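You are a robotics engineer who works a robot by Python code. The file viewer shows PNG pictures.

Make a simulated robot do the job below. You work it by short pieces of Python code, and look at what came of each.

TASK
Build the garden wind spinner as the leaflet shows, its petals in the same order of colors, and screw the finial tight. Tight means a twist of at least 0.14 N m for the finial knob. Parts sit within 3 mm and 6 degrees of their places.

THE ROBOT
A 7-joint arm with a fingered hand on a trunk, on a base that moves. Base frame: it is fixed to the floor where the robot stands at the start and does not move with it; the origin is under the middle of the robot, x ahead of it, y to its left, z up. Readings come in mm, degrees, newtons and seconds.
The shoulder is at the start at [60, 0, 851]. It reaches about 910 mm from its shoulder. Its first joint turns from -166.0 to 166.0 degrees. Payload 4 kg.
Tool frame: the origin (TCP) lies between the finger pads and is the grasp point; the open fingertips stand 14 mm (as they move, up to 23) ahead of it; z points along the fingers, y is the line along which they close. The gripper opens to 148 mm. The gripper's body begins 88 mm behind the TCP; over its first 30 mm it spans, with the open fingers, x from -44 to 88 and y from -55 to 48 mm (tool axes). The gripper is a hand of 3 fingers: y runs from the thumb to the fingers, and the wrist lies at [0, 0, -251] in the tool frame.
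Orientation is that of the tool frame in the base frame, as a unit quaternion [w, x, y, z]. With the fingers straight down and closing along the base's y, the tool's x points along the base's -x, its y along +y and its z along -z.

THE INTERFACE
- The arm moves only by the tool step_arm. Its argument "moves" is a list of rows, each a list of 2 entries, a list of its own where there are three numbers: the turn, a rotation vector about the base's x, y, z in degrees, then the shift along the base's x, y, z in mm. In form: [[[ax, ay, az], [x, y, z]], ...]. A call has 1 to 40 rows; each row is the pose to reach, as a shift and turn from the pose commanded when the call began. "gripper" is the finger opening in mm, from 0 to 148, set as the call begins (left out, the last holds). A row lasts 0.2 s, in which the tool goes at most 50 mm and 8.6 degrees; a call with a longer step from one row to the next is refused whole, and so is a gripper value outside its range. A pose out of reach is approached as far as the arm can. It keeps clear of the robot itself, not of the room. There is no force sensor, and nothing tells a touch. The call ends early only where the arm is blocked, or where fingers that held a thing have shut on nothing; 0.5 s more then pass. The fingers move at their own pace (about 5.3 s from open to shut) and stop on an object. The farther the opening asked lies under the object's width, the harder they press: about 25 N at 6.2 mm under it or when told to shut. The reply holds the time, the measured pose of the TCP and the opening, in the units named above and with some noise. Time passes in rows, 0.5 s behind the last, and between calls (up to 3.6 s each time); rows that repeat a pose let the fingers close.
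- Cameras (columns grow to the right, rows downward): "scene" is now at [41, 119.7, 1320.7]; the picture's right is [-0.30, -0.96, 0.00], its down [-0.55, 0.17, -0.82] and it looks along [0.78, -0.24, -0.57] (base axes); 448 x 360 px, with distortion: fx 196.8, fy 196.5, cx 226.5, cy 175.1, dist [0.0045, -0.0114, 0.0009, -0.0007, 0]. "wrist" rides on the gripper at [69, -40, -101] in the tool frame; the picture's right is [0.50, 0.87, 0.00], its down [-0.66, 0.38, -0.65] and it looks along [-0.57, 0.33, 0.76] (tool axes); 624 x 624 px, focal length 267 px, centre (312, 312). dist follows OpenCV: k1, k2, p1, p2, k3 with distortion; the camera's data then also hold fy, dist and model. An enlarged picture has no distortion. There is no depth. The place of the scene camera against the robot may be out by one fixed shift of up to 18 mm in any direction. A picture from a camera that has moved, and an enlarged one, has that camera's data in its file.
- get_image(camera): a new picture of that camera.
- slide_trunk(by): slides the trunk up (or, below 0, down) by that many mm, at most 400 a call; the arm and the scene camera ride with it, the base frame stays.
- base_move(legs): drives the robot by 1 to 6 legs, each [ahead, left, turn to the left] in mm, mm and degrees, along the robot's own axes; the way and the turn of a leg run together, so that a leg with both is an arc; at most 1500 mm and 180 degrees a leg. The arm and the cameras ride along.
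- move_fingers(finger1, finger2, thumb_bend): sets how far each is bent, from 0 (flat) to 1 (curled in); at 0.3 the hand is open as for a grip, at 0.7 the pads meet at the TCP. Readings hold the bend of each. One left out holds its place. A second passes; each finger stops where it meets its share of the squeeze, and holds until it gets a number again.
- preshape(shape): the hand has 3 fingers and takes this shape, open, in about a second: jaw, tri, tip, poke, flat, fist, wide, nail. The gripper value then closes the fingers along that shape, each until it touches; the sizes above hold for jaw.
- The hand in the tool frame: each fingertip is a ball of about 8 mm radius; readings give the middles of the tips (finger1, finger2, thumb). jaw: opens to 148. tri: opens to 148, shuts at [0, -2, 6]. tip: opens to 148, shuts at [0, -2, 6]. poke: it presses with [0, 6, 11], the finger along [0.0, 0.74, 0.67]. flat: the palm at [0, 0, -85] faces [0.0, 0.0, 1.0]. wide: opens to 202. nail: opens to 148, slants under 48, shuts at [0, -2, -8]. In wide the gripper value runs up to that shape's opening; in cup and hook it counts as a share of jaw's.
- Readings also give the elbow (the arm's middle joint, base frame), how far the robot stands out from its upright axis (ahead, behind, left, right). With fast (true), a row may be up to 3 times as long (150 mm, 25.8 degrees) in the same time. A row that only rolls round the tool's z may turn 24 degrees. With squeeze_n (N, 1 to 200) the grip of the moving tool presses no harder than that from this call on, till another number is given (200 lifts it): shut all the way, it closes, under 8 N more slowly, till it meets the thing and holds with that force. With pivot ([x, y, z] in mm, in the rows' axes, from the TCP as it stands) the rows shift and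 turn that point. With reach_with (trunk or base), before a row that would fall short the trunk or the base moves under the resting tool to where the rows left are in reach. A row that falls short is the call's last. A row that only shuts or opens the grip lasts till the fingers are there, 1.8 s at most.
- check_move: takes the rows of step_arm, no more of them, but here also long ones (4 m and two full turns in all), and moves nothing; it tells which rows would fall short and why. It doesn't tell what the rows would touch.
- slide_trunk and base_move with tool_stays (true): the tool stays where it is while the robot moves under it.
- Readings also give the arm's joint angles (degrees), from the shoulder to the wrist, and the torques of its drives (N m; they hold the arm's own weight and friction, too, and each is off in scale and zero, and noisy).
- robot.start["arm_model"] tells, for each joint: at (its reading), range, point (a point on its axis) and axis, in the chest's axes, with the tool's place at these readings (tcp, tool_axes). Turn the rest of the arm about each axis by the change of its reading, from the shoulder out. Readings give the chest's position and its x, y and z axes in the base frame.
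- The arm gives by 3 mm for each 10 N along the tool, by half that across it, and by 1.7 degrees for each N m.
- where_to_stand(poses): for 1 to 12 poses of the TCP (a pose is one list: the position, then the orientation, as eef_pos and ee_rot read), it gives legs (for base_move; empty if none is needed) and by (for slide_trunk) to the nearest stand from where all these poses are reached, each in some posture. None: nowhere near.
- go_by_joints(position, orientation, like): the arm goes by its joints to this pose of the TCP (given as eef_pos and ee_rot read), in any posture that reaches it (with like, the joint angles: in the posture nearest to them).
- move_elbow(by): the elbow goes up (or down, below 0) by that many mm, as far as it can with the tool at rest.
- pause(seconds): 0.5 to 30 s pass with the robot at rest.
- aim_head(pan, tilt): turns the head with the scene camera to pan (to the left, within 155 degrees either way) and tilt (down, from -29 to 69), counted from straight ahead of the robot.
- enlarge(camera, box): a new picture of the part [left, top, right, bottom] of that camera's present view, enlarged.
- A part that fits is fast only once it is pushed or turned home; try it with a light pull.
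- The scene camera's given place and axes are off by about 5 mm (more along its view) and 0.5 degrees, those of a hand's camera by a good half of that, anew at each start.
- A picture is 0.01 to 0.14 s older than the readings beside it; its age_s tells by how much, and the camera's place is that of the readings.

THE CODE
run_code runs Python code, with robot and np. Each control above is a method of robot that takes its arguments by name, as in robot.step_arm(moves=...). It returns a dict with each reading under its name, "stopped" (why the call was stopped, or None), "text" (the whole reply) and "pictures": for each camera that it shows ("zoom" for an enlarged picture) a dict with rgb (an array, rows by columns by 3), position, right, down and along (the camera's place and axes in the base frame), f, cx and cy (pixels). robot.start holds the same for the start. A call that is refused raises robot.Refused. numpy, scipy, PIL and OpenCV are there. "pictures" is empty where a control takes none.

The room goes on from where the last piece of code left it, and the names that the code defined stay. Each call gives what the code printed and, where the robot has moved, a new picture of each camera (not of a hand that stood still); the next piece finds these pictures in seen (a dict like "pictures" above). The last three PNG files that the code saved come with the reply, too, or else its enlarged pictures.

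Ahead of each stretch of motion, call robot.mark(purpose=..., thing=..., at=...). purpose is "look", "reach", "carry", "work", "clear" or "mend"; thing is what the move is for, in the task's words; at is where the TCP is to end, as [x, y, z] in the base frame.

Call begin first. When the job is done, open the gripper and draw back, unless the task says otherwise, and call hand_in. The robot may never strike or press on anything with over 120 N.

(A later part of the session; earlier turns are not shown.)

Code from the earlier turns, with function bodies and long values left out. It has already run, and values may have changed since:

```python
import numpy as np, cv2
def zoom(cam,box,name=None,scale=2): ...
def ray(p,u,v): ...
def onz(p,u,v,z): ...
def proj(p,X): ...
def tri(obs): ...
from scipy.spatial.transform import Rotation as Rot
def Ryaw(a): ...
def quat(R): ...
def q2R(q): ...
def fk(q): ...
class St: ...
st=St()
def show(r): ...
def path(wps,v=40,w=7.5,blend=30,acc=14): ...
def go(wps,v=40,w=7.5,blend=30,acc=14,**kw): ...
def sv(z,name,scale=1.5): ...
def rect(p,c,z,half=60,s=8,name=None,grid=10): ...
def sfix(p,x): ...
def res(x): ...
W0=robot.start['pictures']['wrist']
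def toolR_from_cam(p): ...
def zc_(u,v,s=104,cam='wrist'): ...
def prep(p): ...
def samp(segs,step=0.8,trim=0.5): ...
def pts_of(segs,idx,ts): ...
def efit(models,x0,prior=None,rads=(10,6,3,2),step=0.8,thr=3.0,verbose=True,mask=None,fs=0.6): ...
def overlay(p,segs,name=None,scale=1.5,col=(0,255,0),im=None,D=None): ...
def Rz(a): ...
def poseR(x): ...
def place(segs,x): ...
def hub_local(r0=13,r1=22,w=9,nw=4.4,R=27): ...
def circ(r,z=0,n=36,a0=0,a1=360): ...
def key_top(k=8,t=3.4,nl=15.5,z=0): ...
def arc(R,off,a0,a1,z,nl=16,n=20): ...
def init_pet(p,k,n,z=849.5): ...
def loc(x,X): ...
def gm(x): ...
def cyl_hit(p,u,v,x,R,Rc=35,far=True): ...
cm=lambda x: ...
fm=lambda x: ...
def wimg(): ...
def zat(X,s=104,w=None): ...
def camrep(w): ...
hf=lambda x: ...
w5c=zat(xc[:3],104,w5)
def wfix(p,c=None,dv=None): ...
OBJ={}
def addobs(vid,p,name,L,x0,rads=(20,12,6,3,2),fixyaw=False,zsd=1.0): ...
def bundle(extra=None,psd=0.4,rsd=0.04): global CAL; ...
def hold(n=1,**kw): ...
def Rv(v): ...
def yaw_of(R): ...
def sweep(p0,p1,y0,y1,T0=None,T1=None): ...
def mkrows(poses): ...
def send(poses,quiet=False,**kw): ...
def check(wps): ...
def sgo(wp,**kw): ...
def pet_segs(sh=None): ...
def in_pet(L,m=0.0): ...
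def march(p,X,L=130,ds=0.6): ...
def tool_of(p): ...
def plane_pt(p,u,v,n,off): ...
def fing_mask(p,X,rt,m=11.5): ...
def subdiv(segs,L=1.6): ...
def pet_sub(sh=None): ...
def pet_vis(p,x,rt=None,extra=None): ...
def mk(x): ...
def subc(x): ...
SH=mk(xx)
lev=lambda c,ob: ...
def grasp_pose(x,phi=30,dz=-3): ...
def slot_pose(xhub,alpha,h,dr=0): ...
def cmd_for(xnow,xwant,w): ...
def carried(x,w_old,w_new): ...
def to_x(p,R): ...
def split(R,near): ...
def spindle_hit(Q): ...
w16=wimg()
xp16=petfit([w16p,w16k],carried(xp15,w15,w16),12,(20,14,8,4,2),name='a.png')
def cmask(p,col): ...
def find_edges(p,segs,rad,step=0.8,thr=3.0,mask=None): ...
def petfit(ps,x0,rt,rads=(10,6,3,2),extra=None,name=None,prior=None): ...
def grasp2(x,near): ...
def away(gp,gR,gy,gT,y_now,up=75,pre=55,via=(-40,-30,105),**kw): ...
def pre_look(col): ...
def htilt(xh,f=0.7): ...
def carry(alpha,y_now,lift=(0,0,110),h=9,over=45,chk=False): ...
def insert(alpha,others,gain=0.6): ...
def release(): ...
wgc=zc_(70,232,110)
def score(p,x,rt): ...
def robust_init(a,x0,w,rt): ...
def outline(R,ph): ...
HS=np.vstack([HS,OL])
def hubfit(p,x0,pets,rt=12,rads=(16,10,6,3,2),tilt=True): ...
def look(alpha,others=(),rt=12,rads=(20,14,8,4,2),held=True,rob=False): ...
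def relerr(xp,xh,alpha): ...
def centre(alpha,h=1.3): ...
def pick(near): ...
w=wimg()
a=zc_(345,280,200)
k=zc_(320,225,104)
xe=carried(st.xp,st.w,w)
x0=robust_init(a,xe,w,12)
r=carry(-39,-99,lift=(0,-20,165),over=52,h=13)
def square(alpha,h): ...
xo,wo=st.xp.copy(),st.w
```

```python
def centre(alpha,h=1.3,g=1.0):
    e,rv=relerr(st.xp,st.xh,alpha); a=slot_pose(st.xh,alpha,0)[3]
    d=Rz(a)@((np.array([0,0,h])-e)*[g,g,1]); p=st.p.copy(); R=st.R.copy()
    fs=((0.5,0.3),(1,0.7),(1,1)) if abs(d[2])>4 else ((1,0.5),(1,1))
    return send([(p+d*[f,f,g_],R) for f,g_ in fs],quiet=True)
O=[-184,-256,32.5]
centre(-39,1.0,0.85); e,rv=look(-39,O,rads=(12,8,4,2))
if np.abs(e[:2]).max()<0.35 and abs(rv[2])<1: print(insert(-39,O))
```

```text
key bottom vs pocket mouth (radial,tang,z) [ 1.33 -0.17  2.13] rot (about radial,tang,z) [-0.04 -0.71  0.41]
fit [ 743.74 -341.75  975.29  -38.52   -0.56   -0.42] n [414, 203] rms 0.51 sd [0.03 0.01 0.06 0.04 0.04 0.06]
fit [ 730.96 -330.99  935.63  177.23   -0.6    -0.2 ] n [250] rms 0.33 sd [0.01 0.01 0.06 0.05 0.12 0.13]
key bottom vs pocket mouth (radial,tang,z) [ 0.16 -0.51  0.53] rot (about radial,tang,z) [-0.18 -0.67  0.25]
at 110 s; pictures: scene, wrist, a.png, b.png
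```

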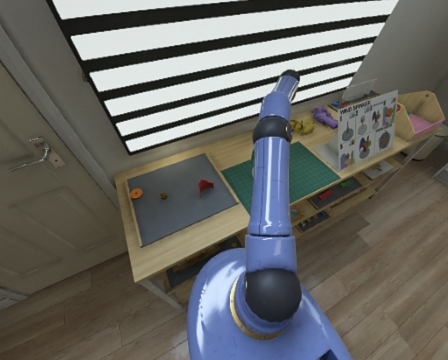

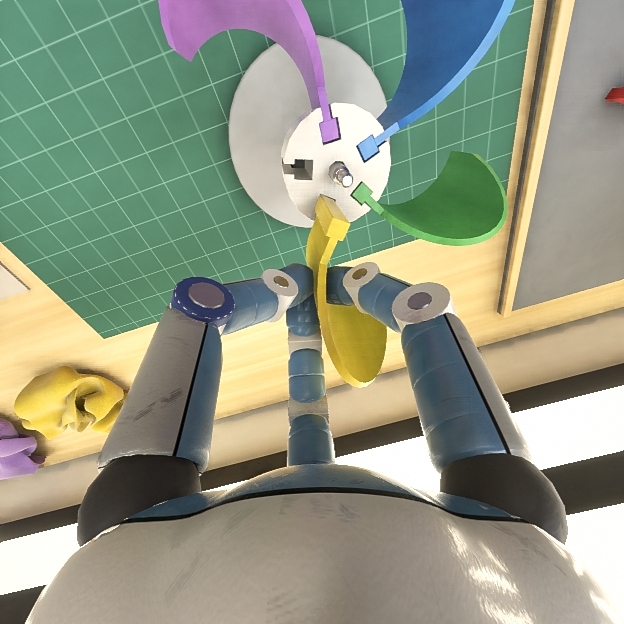

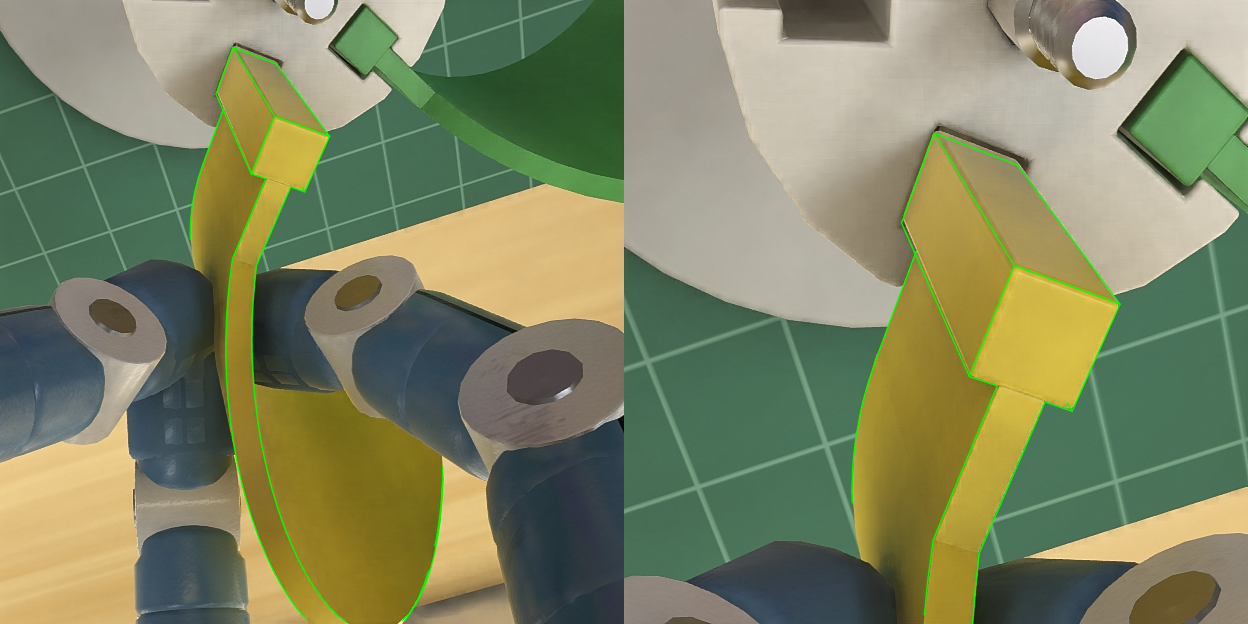

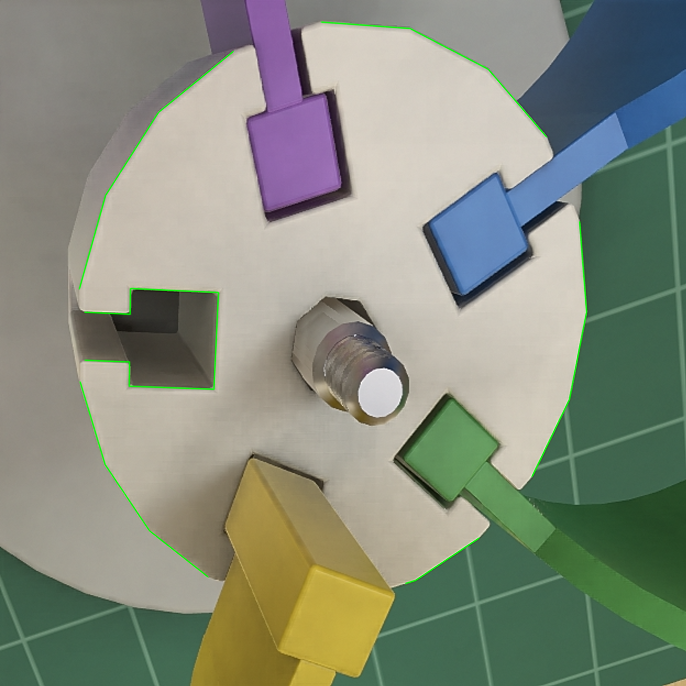

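```python
def insert(alpha,others,gain=0.6):
    e,rv=relerr(st.xp,st.xh,alpha); a=slot_pose(st.xh,alpha,0)[3]; ax_=poseR(st.xp)[:,2]
    p=st.p+Rz(a)@(-e*[gain,gain,1]); R=st.R.copy()
    send([(p+ax_*h,R) for h in (min(0.8,e[2]),-0.3,-1.6,-3.5)],quiet=True)
    e,rv2=look(alpha,others,rads=(12,8,4,2))
    if not(e[2]<-2.2 and np.abs(rv2-rv).max()<1.3): print('NOT ENTERED'); return False
    p=st.p+Rz(a)@(-e*[0.6,0.6,0]); L=40.8+e[2]
    send([(p-ax_*L*f,R) for f in (0.1,0.27,0.46,0.65,0.8,0.91,0.975,1)])
    e,rv2=look(alpha,others,rads=(12,8,4,2))
    return e[2]<-38.8
print(insert(-39,O,1.1))
```

```text
key bottom vs pocket mouth (radial,tang,z) [ 0.16 -0.51  0.53] rot (about radial,tang,z) [-0.18 -0.67  0.25]
fit [ 743.14 -338.28  970.37  -38.1    -0.81   -0.47] n [383, 155] rms 0.47 sd [0.03 0.01 0.08 0.04 0.03 0.08]
fit [ 730.43 -328.83  934.77  177.47   -0.5    -0.18] n [248] rms 0.33 sd [0.01 0.01 0.05 0.05 0.12 0.12]
key bottom vs pocket mouth (radial,tang,z) [-0.57  0.29 -3.49] rot (about radial,tang,z) [-0.35 -0.87  0.44]
t 113.5 stopped None pos [771.9, -358.9, 931.6] rot [-47.53   2.45   6.97] open 6.7 
  q [27.3, 64.5, -37.4, 43.7, 36.2, 86.4, -95.5] tau [0.46, -20.29, -2.79, -6.56, 0.11, 0.42, -0.01] 
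  tips [[5.7, 5.7, 5.5], [-5.8, -3.6, 1.4], [-0.2, -8.7, 4.0]] base [241.0, 17.4, -0.3] chest [240.2, 20.2, 1091.5] cmd [ 772.93 -360.38  932.05]
fit [ 743.7  -339.13  934.68  -38.66    0.14    0.88] n [253, 76] rms 0.46 sd [0.07 0.02 0.18 0.07 0.08 0.23]
fit [ 730.57 -329.13  934.66  177.8    -0.16   -0.06] n [242] rms 0.35 sd [0.01 0.01 0.04 0.05 0.09 0.09]
key bottom vs pocket mouth (radial,tang,z) [ -1.03  -0.04 -38.99] rot (about radial,tang,z) [-0.44  0.77 -0.46]
True
at 114 s; pictures: scene, wrist, a.png, b.png
```

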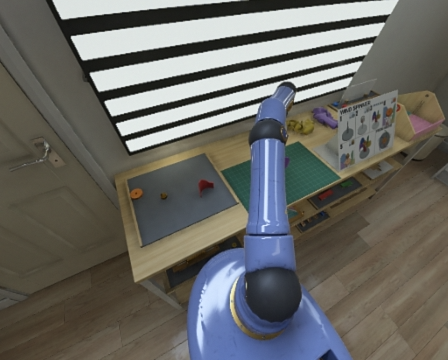

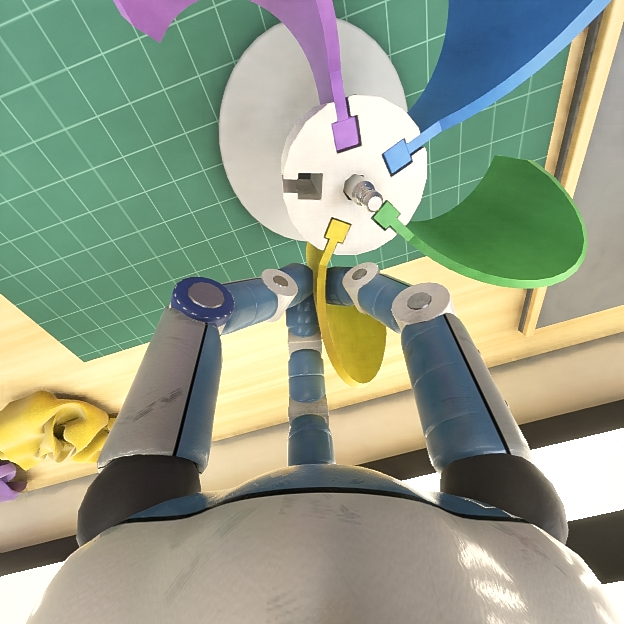

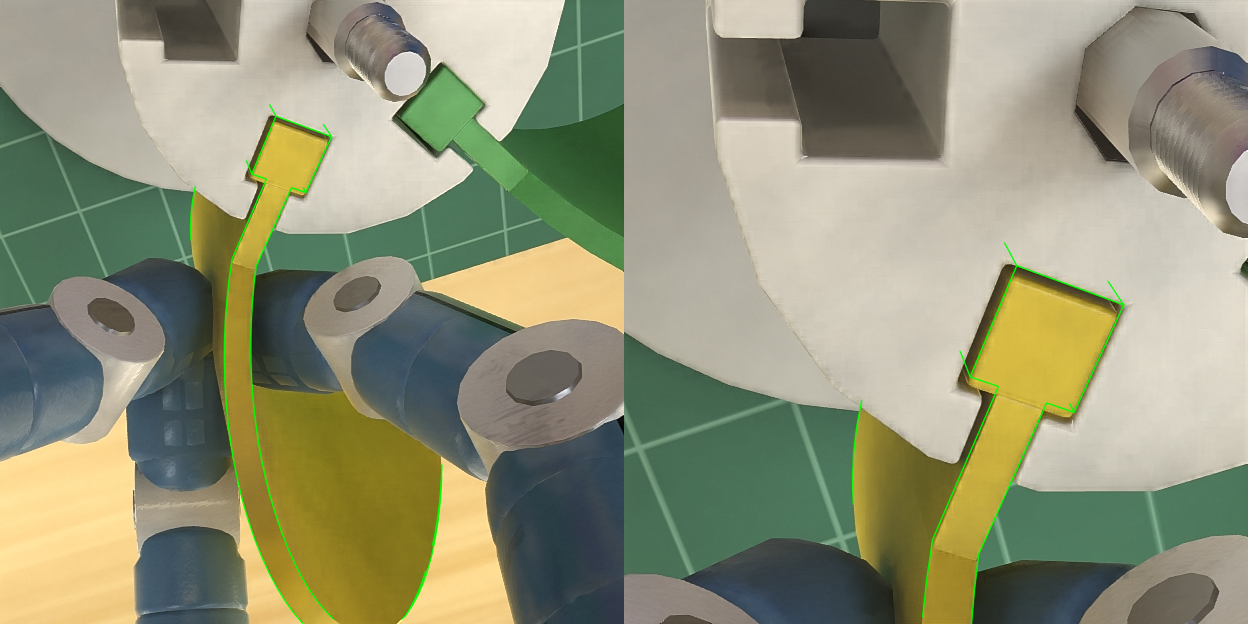

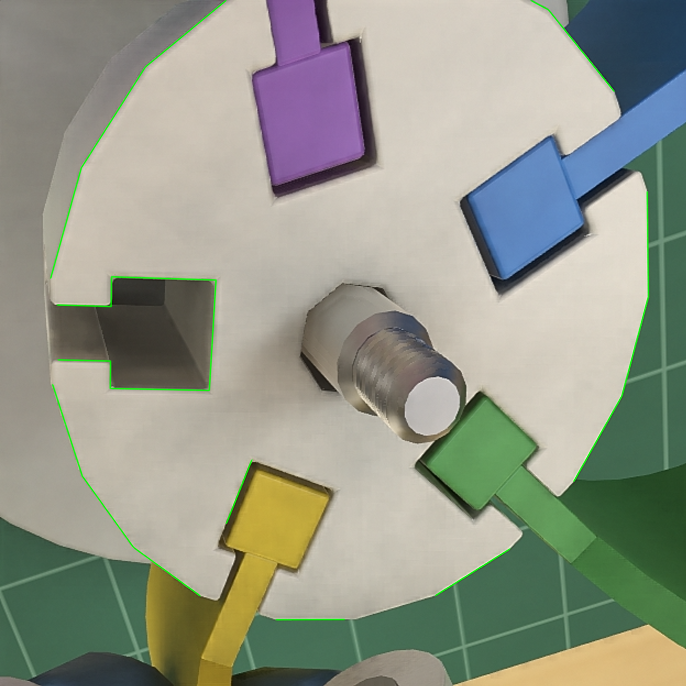

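```python
st.ht=np.array([-0.3,-0.1])
release(); look(-39,O,held=False,rt=23); st.ht=st.xh[4:].copy(); show(st.r)
tp,Rt=tool_of(wfix(st.w))
for t in st.r['fingertips']:
    l=loc(st.xp,tp+Rt@np.array(t)); print(l,np.hypot(l[0]-16,l[1]-36))
```

```text
fit [ 744.03 -339.39  934.4   -37.73   -0.17    1.31] n [311, 75] rms 0.43 sd [0.03 0.01 0.07 0.02 0.03 0.04]
fit [ 730.96 -329.36  934.27  178.15   -0.1     0.03] n [224] rms 0.30 sd [0.01 0.01 0.03 0.04 0.08 0.09]
key bottom vs pocket mouth (radial,tang,z) [ -1.16  -0.54 -38.84] rot (about radial,tang,z) [-0.94  0.93  0.12]
t 115.3 stopped None pos [772.2, -359.3, 931.9] rot [-47.53   2.45   6.97] open 29.8 
  q [27.3, 64.5, -37.4, 43.5, 36.2, 86.5, -95.4] tau [0.19, -21.3, -2.98, -6.64, 0.11, 0.23, -0.07] 
  tips [[18.8, 11.5, 6.6], [-17.8, 10.8, 4.9], [-0.5, -22.9, 6.2]] base [241.0, 17.4, -0.3] chest [240.1, 20.2, 1091.5] cmd [ 772.93 -360.38  932.85]
[16.63 18.12 -5.42] 17.891046573422994
[52.57 11.37 -7.81] 44.08692006912573
[ 29.76 -18.85  -9.54] 56.548879459495325
at 115 s; pictures: scene, wrist, a.png, b.png
```

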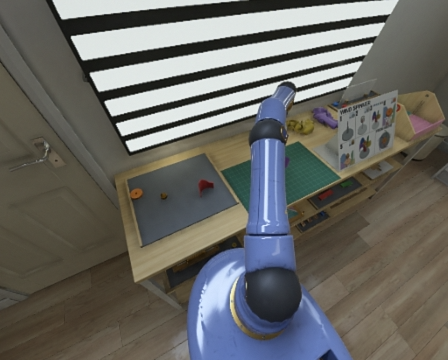

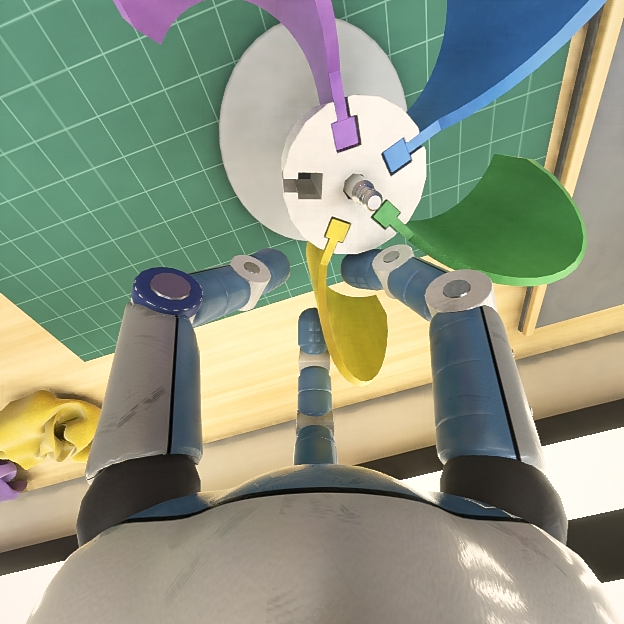

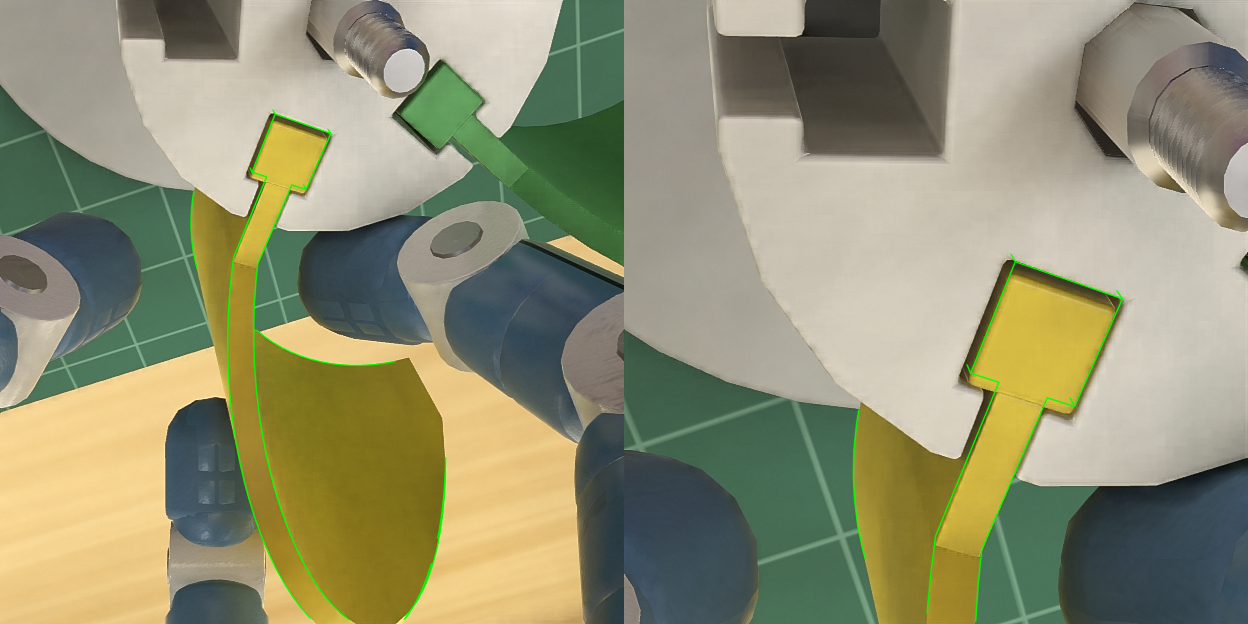

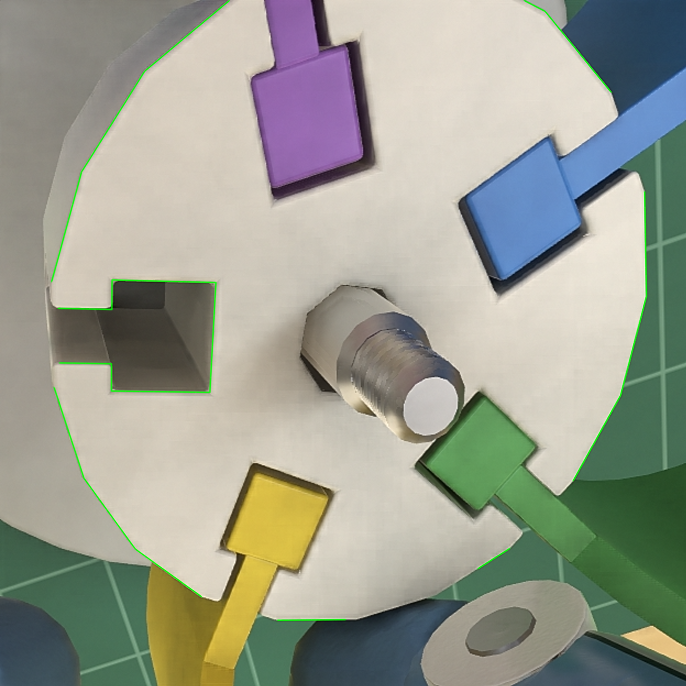

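```python
gp,gR,gy,gT=grasp2(OBJ['red'],30); gp=gp-[0,1,0]; print(gp,gy,gT)
sh=Rz(-38)@np.array([0.83,-0.56,0])*5; p0_=st.p.copy(); R_=st.R.copy()
st.p=p0_+sh+[0,0,3]
wp=away(gp,gR,gy,gT,-47,up=95,via=(0,-40,125)); ps=path(wp,v=40,w=8.2,acc=11)
st.p=p0_
ps=[(p0_+sh*0.7+[0,0,0.3],R_),(p0_+sh+[0,0,3],R_)]+ps
c=check(ps+[(gp,gR)]); print(c,len(ps)); assert c.startswith('every')
robot.mark(purpose='reach',thing='red petal',at=list(map(float,gp)))
r=send(ps)
x=pre_look('red')
gp,gR,gy,gT=grasp2(x,30); d=gp-tool_of(wfix(st.w))[0]; print(d,gy)
zoom('scene',[230,132,305,192],'b.png',2)
```

```text
[791.86 -35.53 846.32] 29.768775708093006 [-2.05  2.8  -0.  ]
every row is in reach 20
t 119.8 stopped None pos [791.0, -35.4, 902.5] rot [29.79  3.54  0.36] open 29.8 
  q [-11.7, 41.3, -25.8, 91.3, 20.1, 55.7, -140.8] tau [0.26, -17.22, -2.44, -6.25, 0.07, 0.09, -0.1] 
  tips [[18.8, 11.5, 6.6], [-17.8, 10.8, 4.9], [-0.5, -22.9, 6.2]] base [241.0, 17.4, -0.3] chest [240.1, 20.3, 1090.9] cmd [791.86 -35.53 901.32]
cam in cmd tool [  68.51  -37.63 -102.37] rot err [ 0.11  0.03 -0.04]
fit [774.47 -65.04 846.16  58.05] n [444] rms 0.37 sd [0.02 0.03 0.08 0.03]
[  1.24  -0.49 -55.02] 29.700652393787724
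at 120 s; pictures: scene, wrist, a.png, b.png
```

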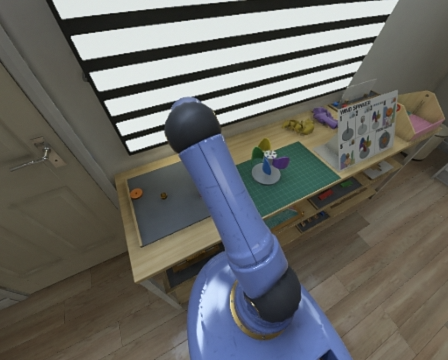

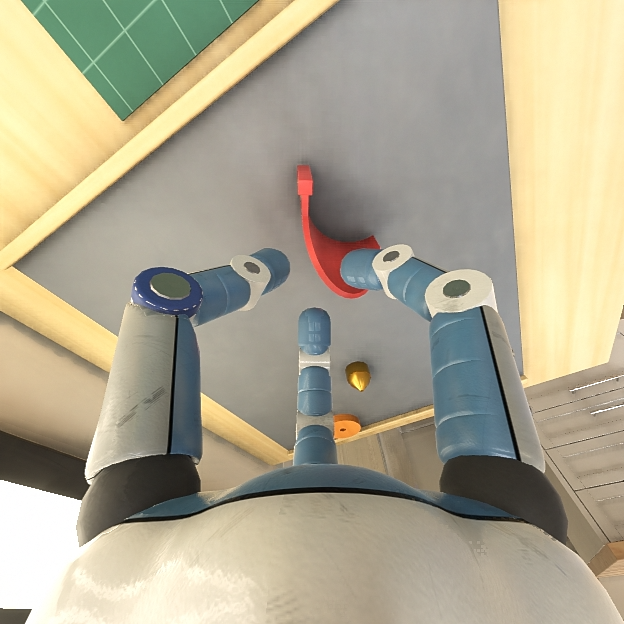

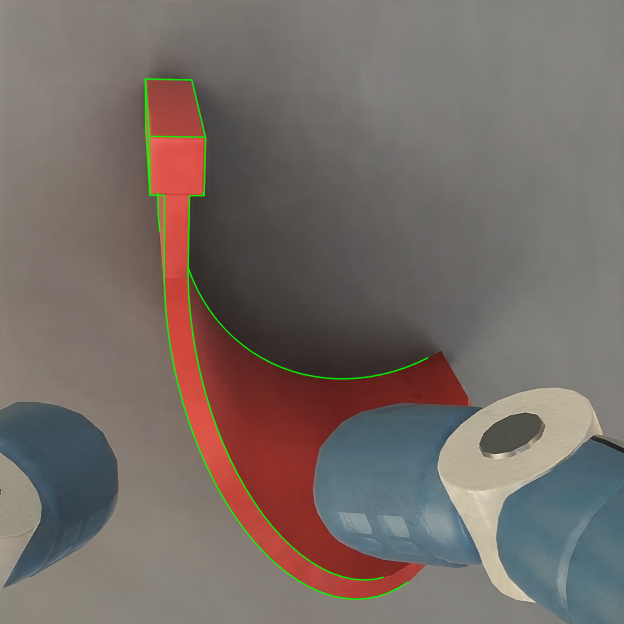

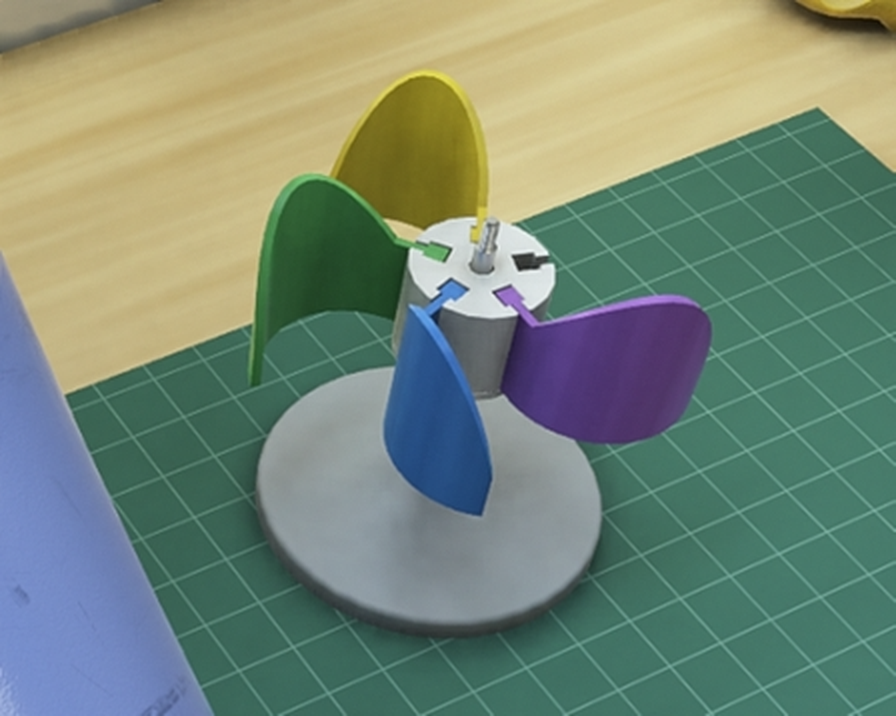

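```python
def pick(near,sq=15):
    gp,gR,gy,gT=grasp2(st.xp,near); d=gp-tool_of(wfix(st.w))[0]; p=st.p.copy()
    r=go([(p+[d[0],d[1],-20],gR),(p+d,gR)],v=16,acc=7,quiet=True)
    r=hold(1,gripper=0,squeeze_n=sq)
    w=wimg(); camrep(w); a=zc_(345,280,200); k=zc_(320,225,104)
    x0=robust_init(a,carried(xp16,w16,w)+[0,0,1,0,0,0],w,12)
    st.xp=petfit([a,k],x0,12,(6,4,2),name='a.png'); st.w=w
    print('nominal',carried(xp16,w16,w))
pick(30,10)
wp=carry(-110,30,lift=(0,-20,175),over=52,h=11,chk=True)
```

```text
t 123.3 stopped None pos [792.9, -35.3, 846.9] rot [29.79  3.54  0.36] open 4.6 
  q [-9.6, 46.7, -22.8, 92.0, 21.7, 49.4, -141.8] tau [0.09, -17.87, -2.41, -5.97, 0.04, 0.12, -0.1] 
  tips [[7.7, 6.8, 6.1], [-6.9, 3.2, 3.9], [0.8, -6.6, 4.0]] base [241.0, 17.4, -0.3] chest [240.1, 20.3, 1090.9] cmd [793.1  -36.02 846.3 ]
cam in cmd tool [  68.45  -38.18 -102.61] rot err [0.   0.1  0.01]
init score 0.93 dy 0
fit [773.68 -63.82 847.09  55.55  -0.54  -1.21] n [436, 252] rms 0.42 sd [0.01 0.02 0.03 0.02 0.04 0.02]
nominal [774.62 -65.65 846.39  58.04  -0.15   0.32]
[ 716.43 -379.31  983.94] -135.68998622745286 [-3.16  3.53 -0.  ]
every row is in reach
at 123 s; pictures: scene, wrist, a.png
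```

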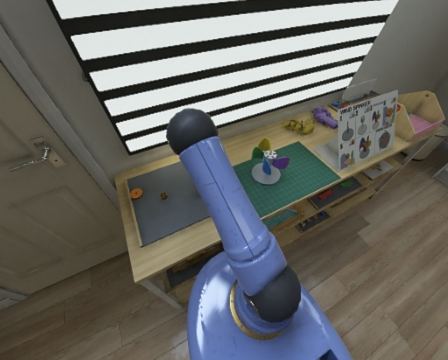

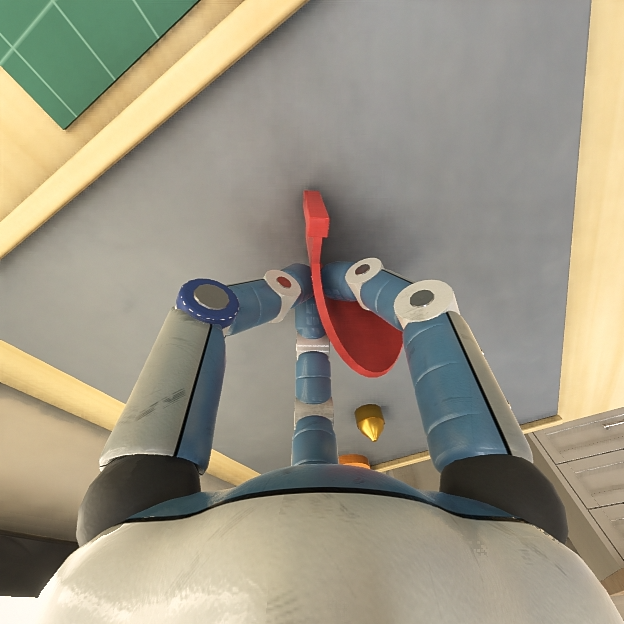

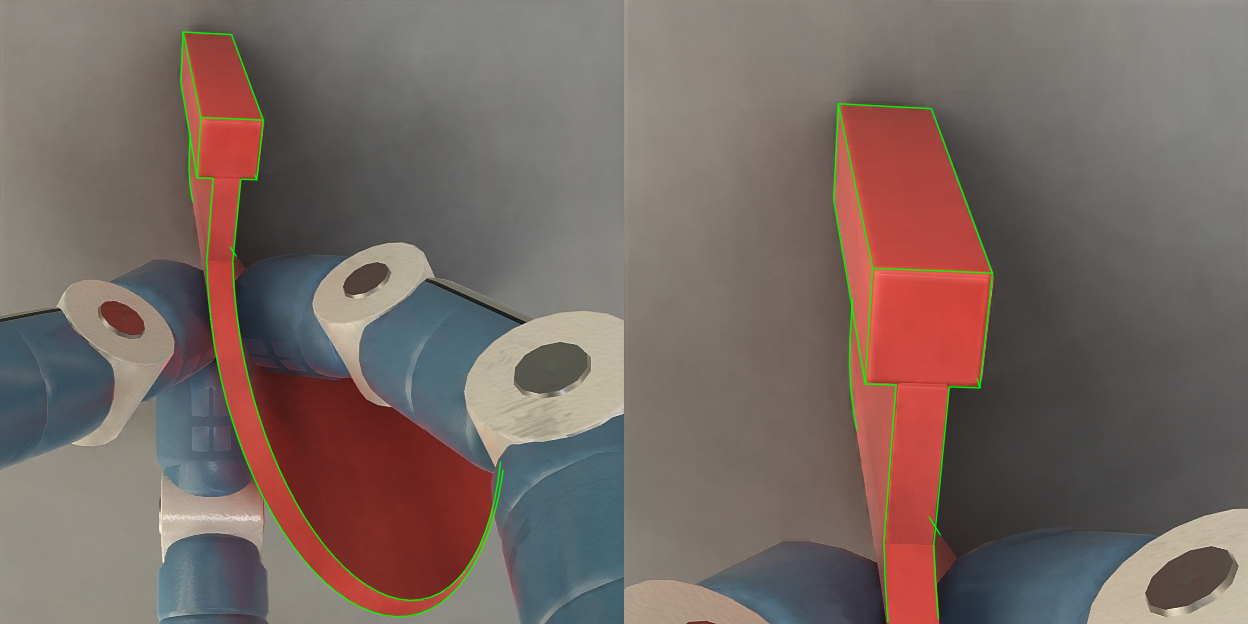

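```python
O=[-184,-256,32.5,-39]
r=carry(-110,30,lift=(0,-20,175),over=52,h=11)
look(-110,others=O,rob=True)
```

```text
[ 716.43 -379.31  983.94] -135.68998622745286 [-3.16  3.53 -0.  ]
every row is in reach
t 129.8 stopped None pos [715.6, -378.8, 984.3] rot [-135.65   -5.05    0.08] open 4.1 
  q [14.8, 53.6, -58.9, 71.6, 49.7, 76.6, -26.3] tau [0.04, -18.72, -5.47, -5.87, 0.23, 0.0, -0.07] 
  tips [[9.0, 4.3, 6.1], [-7.3, 3.9, 2.8], [0.8, -6.6, 4.0]] base [241.0, 17.4, -0.3] chest [240.5, 20.1, 1092.0] cmd [ 716.43 -379.31  983.94]
init score 0.89 dy 0
fit [ 723.82 -344.6   984.66 -104.32    0.26    0.39] n [397, 228] rms 0.45 sd [0.01 0.02 0.04 0.03 0.04 0.03]
fit [ 730.61 -331.1   934.63  178.24    0.01   -0.47] n [220] rms 0.32 sd [0.01 0.01 0.05 0.11 0.15 0.15]
key bottom vs pocket mouth (radial,tang,z) [-2.07 -2.14 11.11] rot (about radial,tang,z) [-0.45  0.14  5.44]
at 130 s; pictures: scene, wrist, a.png, b.png
```

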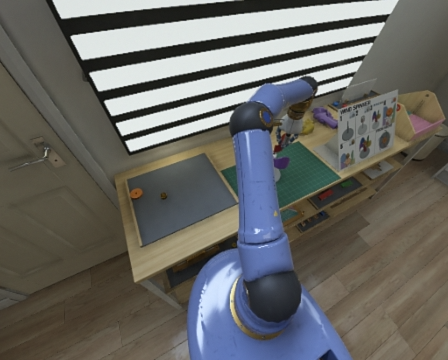

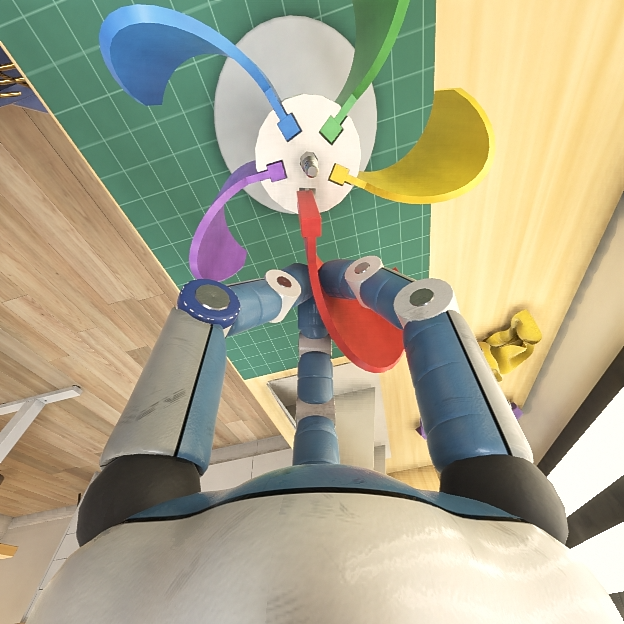

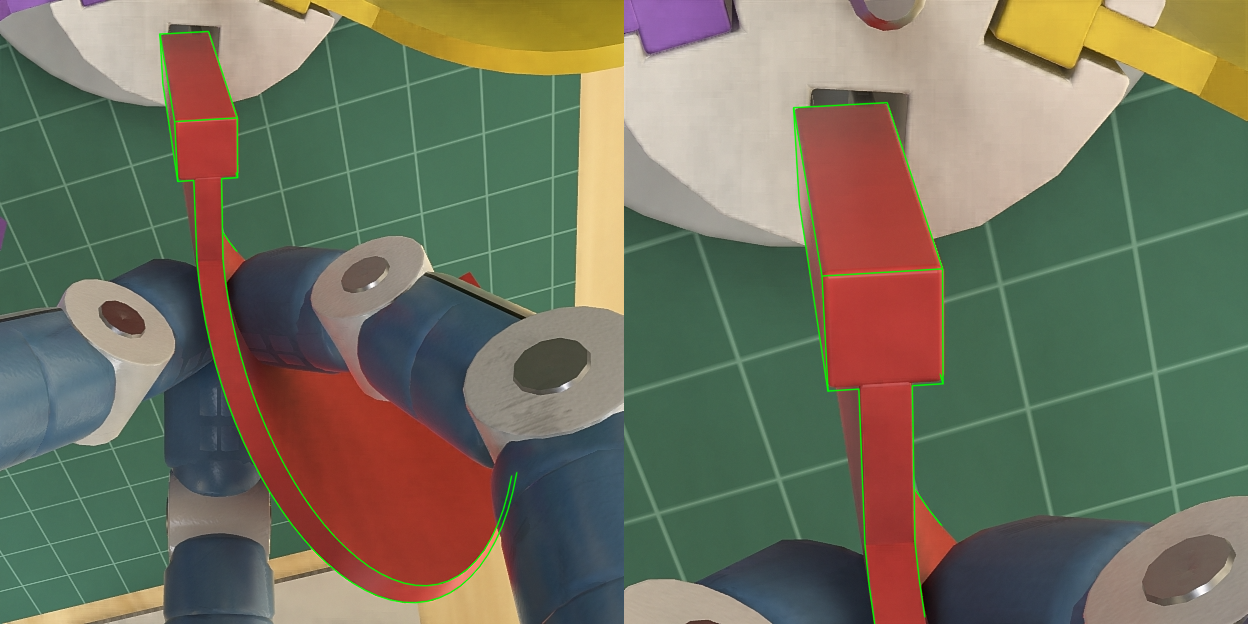

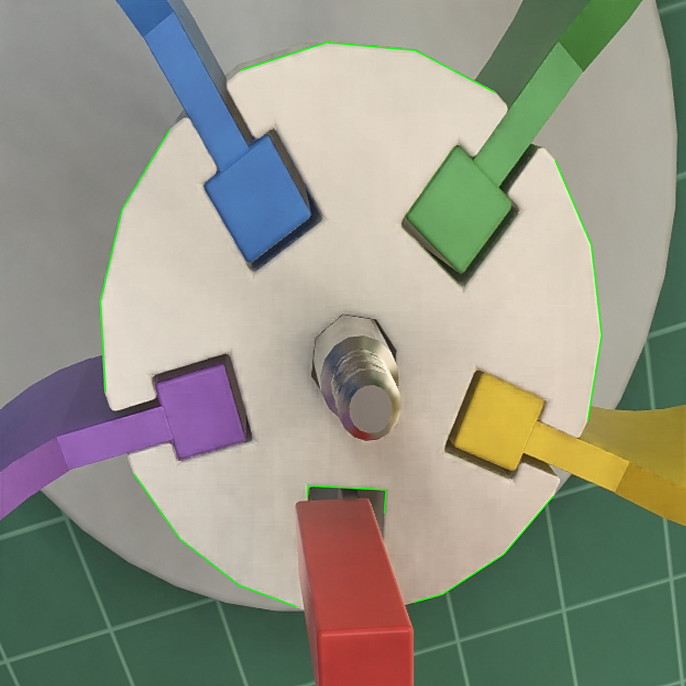

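```python
def hubmask(p):
    hsv=cv2.cvtColor(cv2.GaussianBlur(p['rgb'],(0,0),1.0),cv2.COLOR_RGB2HSV)
    m=((hsv[...,1]<55)&(hsv[...,2]>130)).astype(np.uint8); m=cv2.morphologyEx(m,cv2.MORPH_OPEN,np.ones((3,3),np.uint8))
    return cv2.dilate(m,cv2.getStructuringElement(cv2.MORPH_ELLIPSE,(7,7))).astype(float)
def hubfit(p,x0,pets,rt=12,rads=(16,10,6,3,2),tilt=True):
    q=wfix(p); q['cm']=hubmask(q); x=np.r_[np.array(x0,float)[:4],st.ht]
    for rr,vb in((rads,False),((3,2),True)):
        X=place(HS,x).mean(1); Q=march(q,X); v=fing_mask(q,X,rt)&~((np.hypot(Q[...,0]-x[0],Q[...,1]-x[1])<5)&(Q[...,2]<x[2]+25)).any(1)
        for j,xp in enumerate(pets):
            xp=np.array(xp) if j==0 else slot_pose(x,xp[3],-40)
            v&=~in_pet(loc(xp,Q),0.4).any(1)
        f=lambda x:place(HS[v],x)
        x=efit([(q,f)],x,rads=rr,step=0.5,verbose=vb,prior=lambda x:(x[4:]-st.ht)*(2.5 if vb else 20))
    st.hv=f(x); return x
st.xh=hubfit(st.pics[2],st.xh,[st.xp]+[slot_pose(st.xh,o,-40) for o in O],rads=(4,2))
def square(alpha,h,keep_tilt=False):
    t=slot_pose(htilt(st.xh),alpha,h)
    if keep_tilt:
        b=t[:3]-poseR(t)@[0,0,SH['H']]; t[4:]=st.xp[4:]; t[:3]=b+poseR(t)@[0,0,SH['H']]
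    pn,Rn=cmd_for(st.xp,t,st.w)
    p=st.p.copy(); R=st.R.copy(); rv=Rot.from_matrix(Rn@R.T).as_rotvec(degrees=True); d=pn-p
    return send([(p+d*[f,f,g],Rv(rv*f)@R) for f,g in ((0.45,0.2),(0.9,0.55),(1,0.85),(1,1))],quiet=True)
square(-110,1.8,True); e,rv=look(-110,O,rob=True)
```

```text
fit [ 730.64 -331.1   934.67  178.18    0.03   -0.18] n [486] rms 0.37 sd [0.01 0.01 0.04 0.03 0.12 0.12]
init score 0.91 dy 0
fit [ 725.   -346.39  977.33 -109.94    0.68    0.55] n [404, 214] rms 0.50 sd [0.01 0.02 0.04 0.03 0.04 0.03]
fit [ 730.6  -330.33  936.12  178.03    0.09   -0.22] n [445] rms 0.41 sd [0.01 0.01 0.05 0.03 0.14 0.13]
key bottom vs pocket mouth (radial,tang,z) [-0.3  -0.29  2.29] rot (about radial,tang,z) [-0.75  0.45  0.03]
at 131 s; pictures: scene, wrist, a.png, b.png
```

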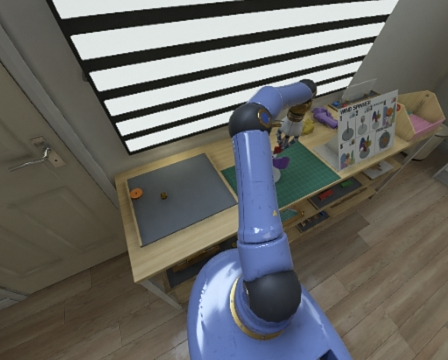

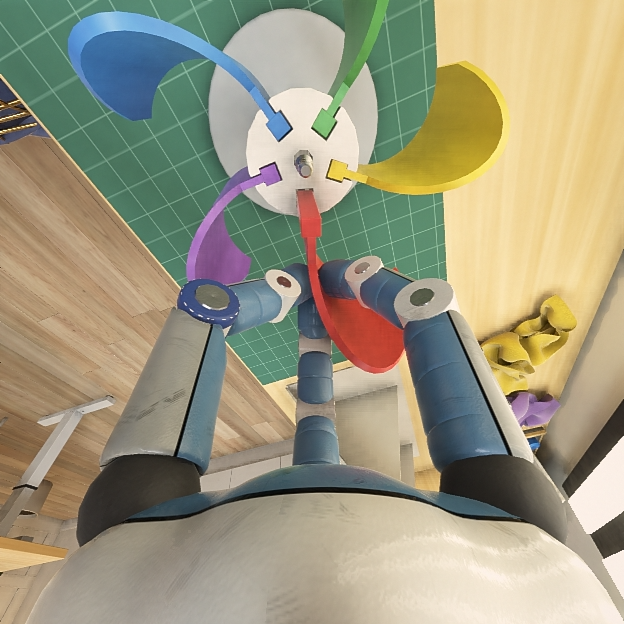

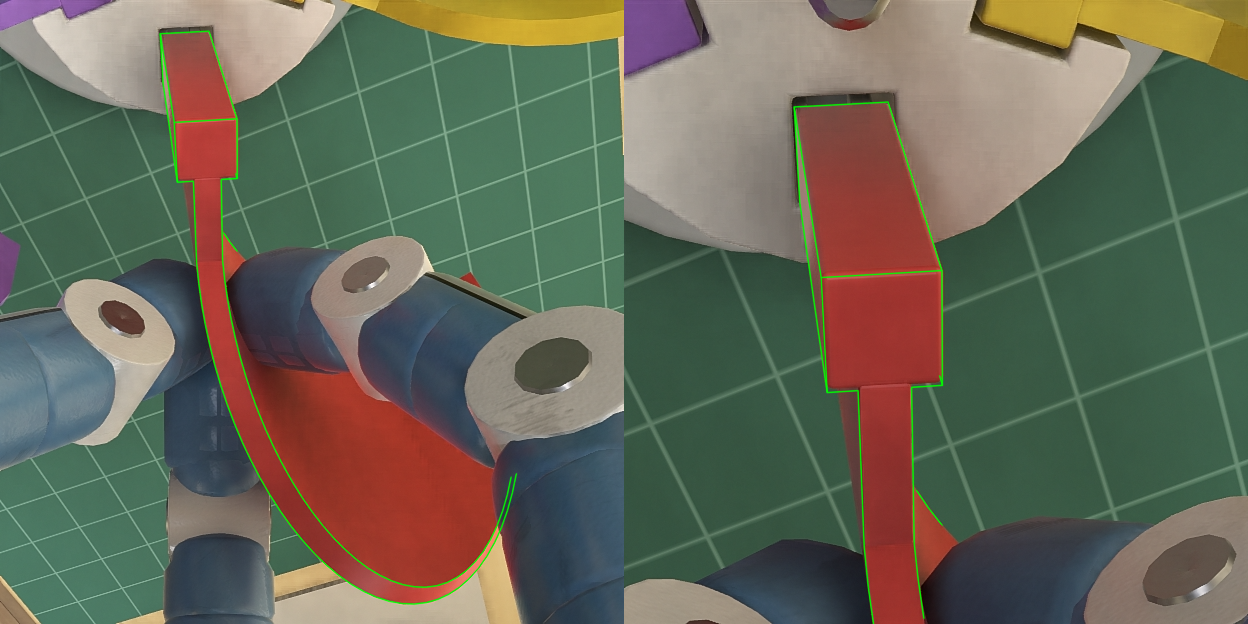

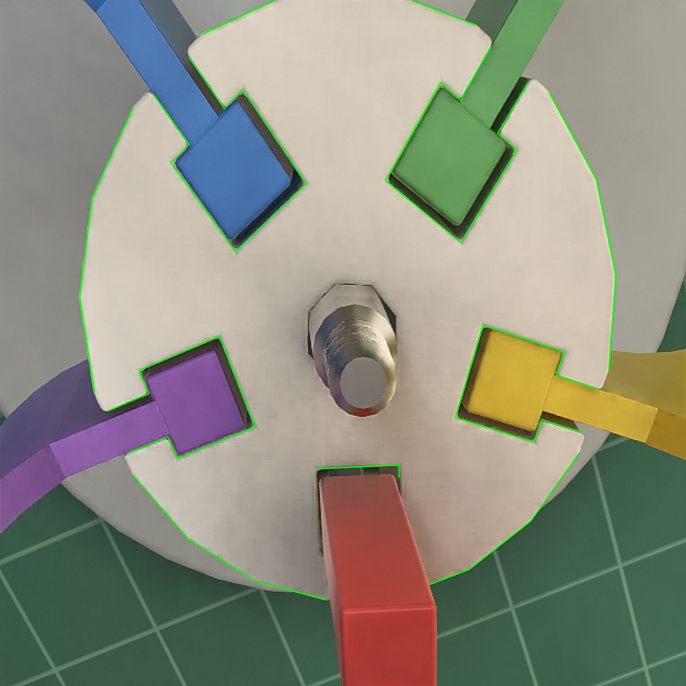

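```python
print(insert(-110,O,1.0))
```

```text
key bottom vs pocket mouth (radial,tang,z) [-0.3  -0.29  2.29] rot (about radial,tang,z) [-0.75  0.45  0.03]
fit [ 726.   -347.01  970.57 -109.52    0.52    0.53] n [366, 175] rms 0.44 sd [0.01 0.04 0.08 0.03 0.09 0.03]
fit [ 731.25 -330.13  936.12  178.23    0.03   -0.1 ] n [453] rms 0.41 sd [0.01 0.01 0.04 0.03 0.13 0.12]
key bottom vs pocket mouth (radial,tang,z) [ 0.45  0.3  -4.5 ] rot (about radial,tang,z) [-0.68  0.31  0.25]
t 134.5 stopped None pos [713.8, -380.9, 932.6] rot [-141.21   -4.53   -0.11] open 4.7 
  q [15.0, 56.9, -56.7, 75.0, 51.9, 71.0, -23.1] tau [-0.3, -18.48, -5.32, -5.24, 0.17, 0.04, -0.07] 
  tips [[9.0, 4.3, 6.1], [-7.3, 3.9, 2.8], [0.8, -6.6, 4.0]] base [241.0, 17.4, -0.3] chest [240.3, 20.1, 1092.0] cmd [ 714.35 -380.74  932.64]
fit [ 724.91 -346.1   935.59 -110.43    0.72    0.44] n [231, 77] rms 0.45 sd [0.02 0.09 0.21 0.04 0.23 0.06]
fit [ 730.45 -330.48  935.91  177.95    0.04    0.03] n [484] rms 0.38 sd [0.01 0.01 0.03 0.02 0.07 0.07]
key bottom vs pocket mouth (radial,tang,z) [ -0.79  -0.3  -39.28] rot (about radial,tang,z) [-0.67  0.53 -0.38]
True
at 135 s; pictures: scene, wrist, a.png, b.png
```

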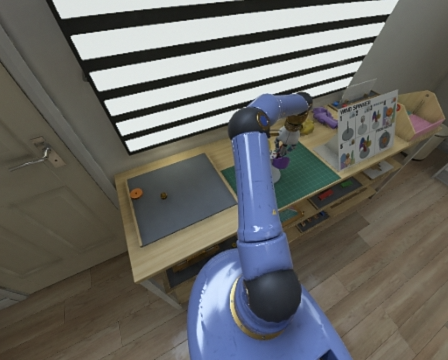

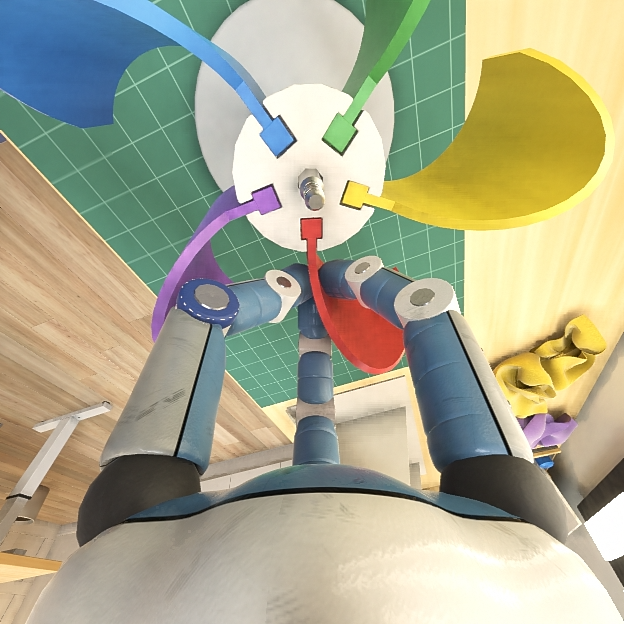

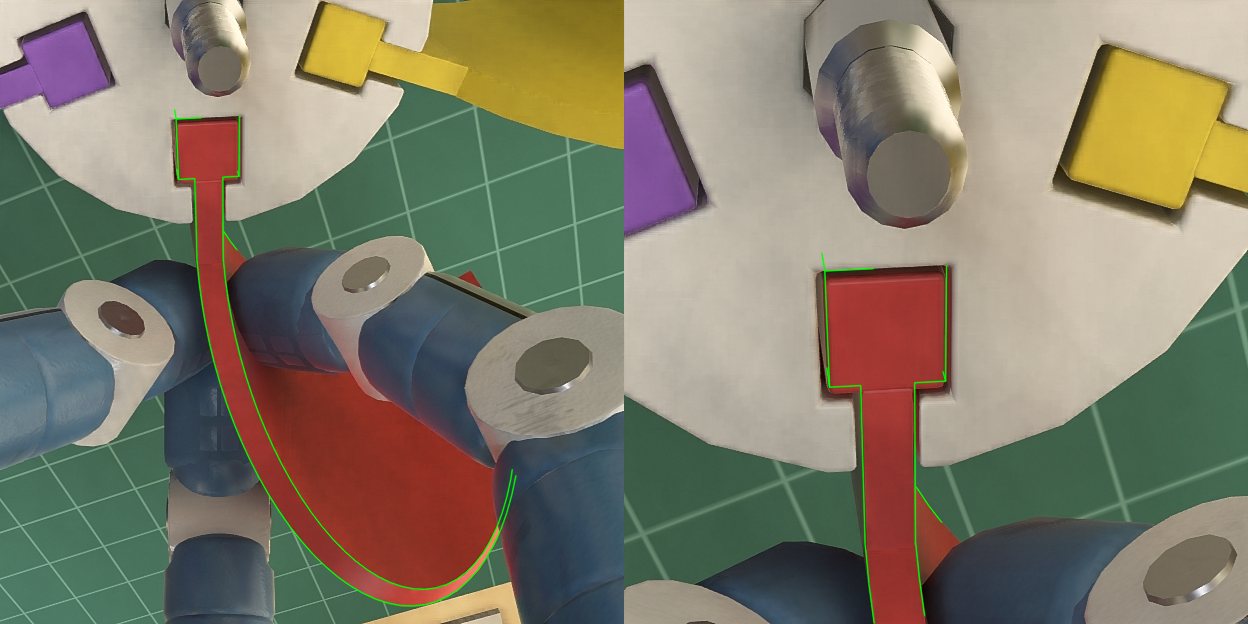

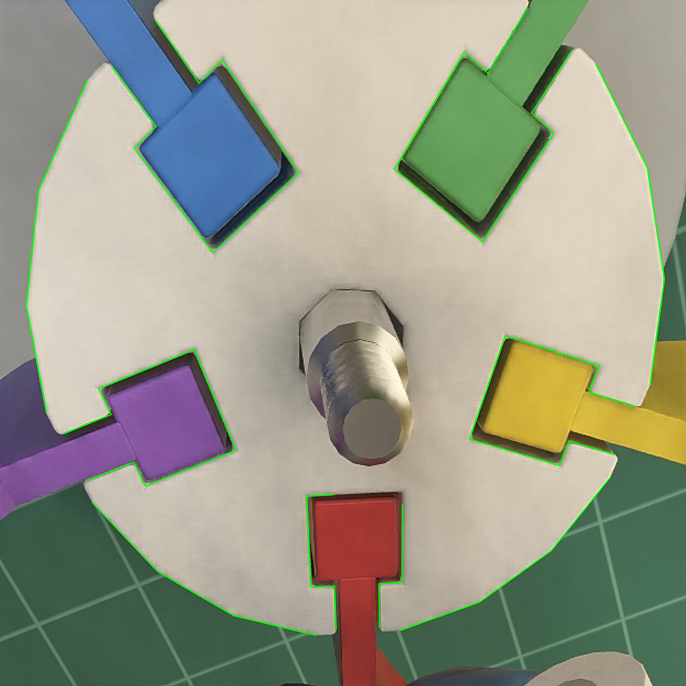

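```python
release(); look(-110,O,held=False,rt=23); st.ht=st.xh[4:].copy(); XH2=st.xh.copy(); show(st.r)
tp,Rt=tool_of(wfix(st.w))
for t in st.r['fingertips']:
    l=loc(st.xp,tp+Rt@np.array(t)); print(l,np.hypot(l[0]-16,l[1]-36))
def ballsegs(p,C,r):
    d=C-np.array(p['position']); L=np.linalg.norm(d); d/=L; a=np.cross(d,[0,0,1.]); a/=np.linalg.norm(a); b=np.cross(d,a)
    t=np.linspace(0,2*np.pi,37); P=C+r*(np.cos(t)[:,None]*a+np.sin(t)[:,None]*b); return np.stack([P[:-1],P[1:]],1)
def tipsov(p,tips,scale=1.2):
    q=wfix(p); tp,Rt=tool_of(q)
    return overlay(q,np.vstack([ballsegs(q,tp+Rt@np.array(t),8) for t in tips]),scale=scale)
zt=zc_(315,290,170)
ideal=lambda r:[[r*np.cos(a),r*np.sin(a),5.8] for a in np.radians([30,150,270])]
sv(np.hstack([tipsov(zt,ideal(22.5)),tipsov(W0,ideal(82))]),'a.png',1)
rect(wfix(wgc),[901,262],807,half=45,s=9,name='b.png'); rect(wfix(w5c),[901,262],807,half=45,s=9,name='c.png')
```

```text
fit [ 725.99 -348.18  933.72 -109.91    1.59    0.62] n [296, 96] rms 0.40 sd [0.02 0.04 0.1  0.03 0.09 0.04]
fit [ 731.46 -331.65  934.09  178.17   -0.03   -0.01] n [483] rms 0.39 sd [0.01 0.01 0.03 0.02 0.08 0.08]
key bottom vs pocket mouth (radial,tang,z) [ -0.46  -0.3  -39.33] rot (about radial,tang,z) [-1.12  1.29 -0.07]
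t 136.3 stopped None pos [713.7, -380.2, 933.3] rot [-141.21   -4.53   -0.11] open 29.6 
  q [15.0, 56.9, -56.7, 74.9, 51.9, 71.1, -23.1] tau [0.11, -18.2, -5.29, -5.54, 0.12, 0.06, -0.05] 
  tips [[20.5, 10.3, 6.5], [-20.2, 10.3, 6.5], [-0.2, -23.0, 6.5]] base [241.0, 17.4, -0.3] chest [240.3, 20.1, 1092.0] cmd [ 714.35 -380.74  933.44]
[21.11 21.01 -4.23] 15.839663929216732
[55.94  0.06 -6.52] 53.72584692590424
[ 21.59 -18.01  -8.08] 54.29887591580886
at 136 s; pictures: scene, wrist, a.png, b.png, c.png
```

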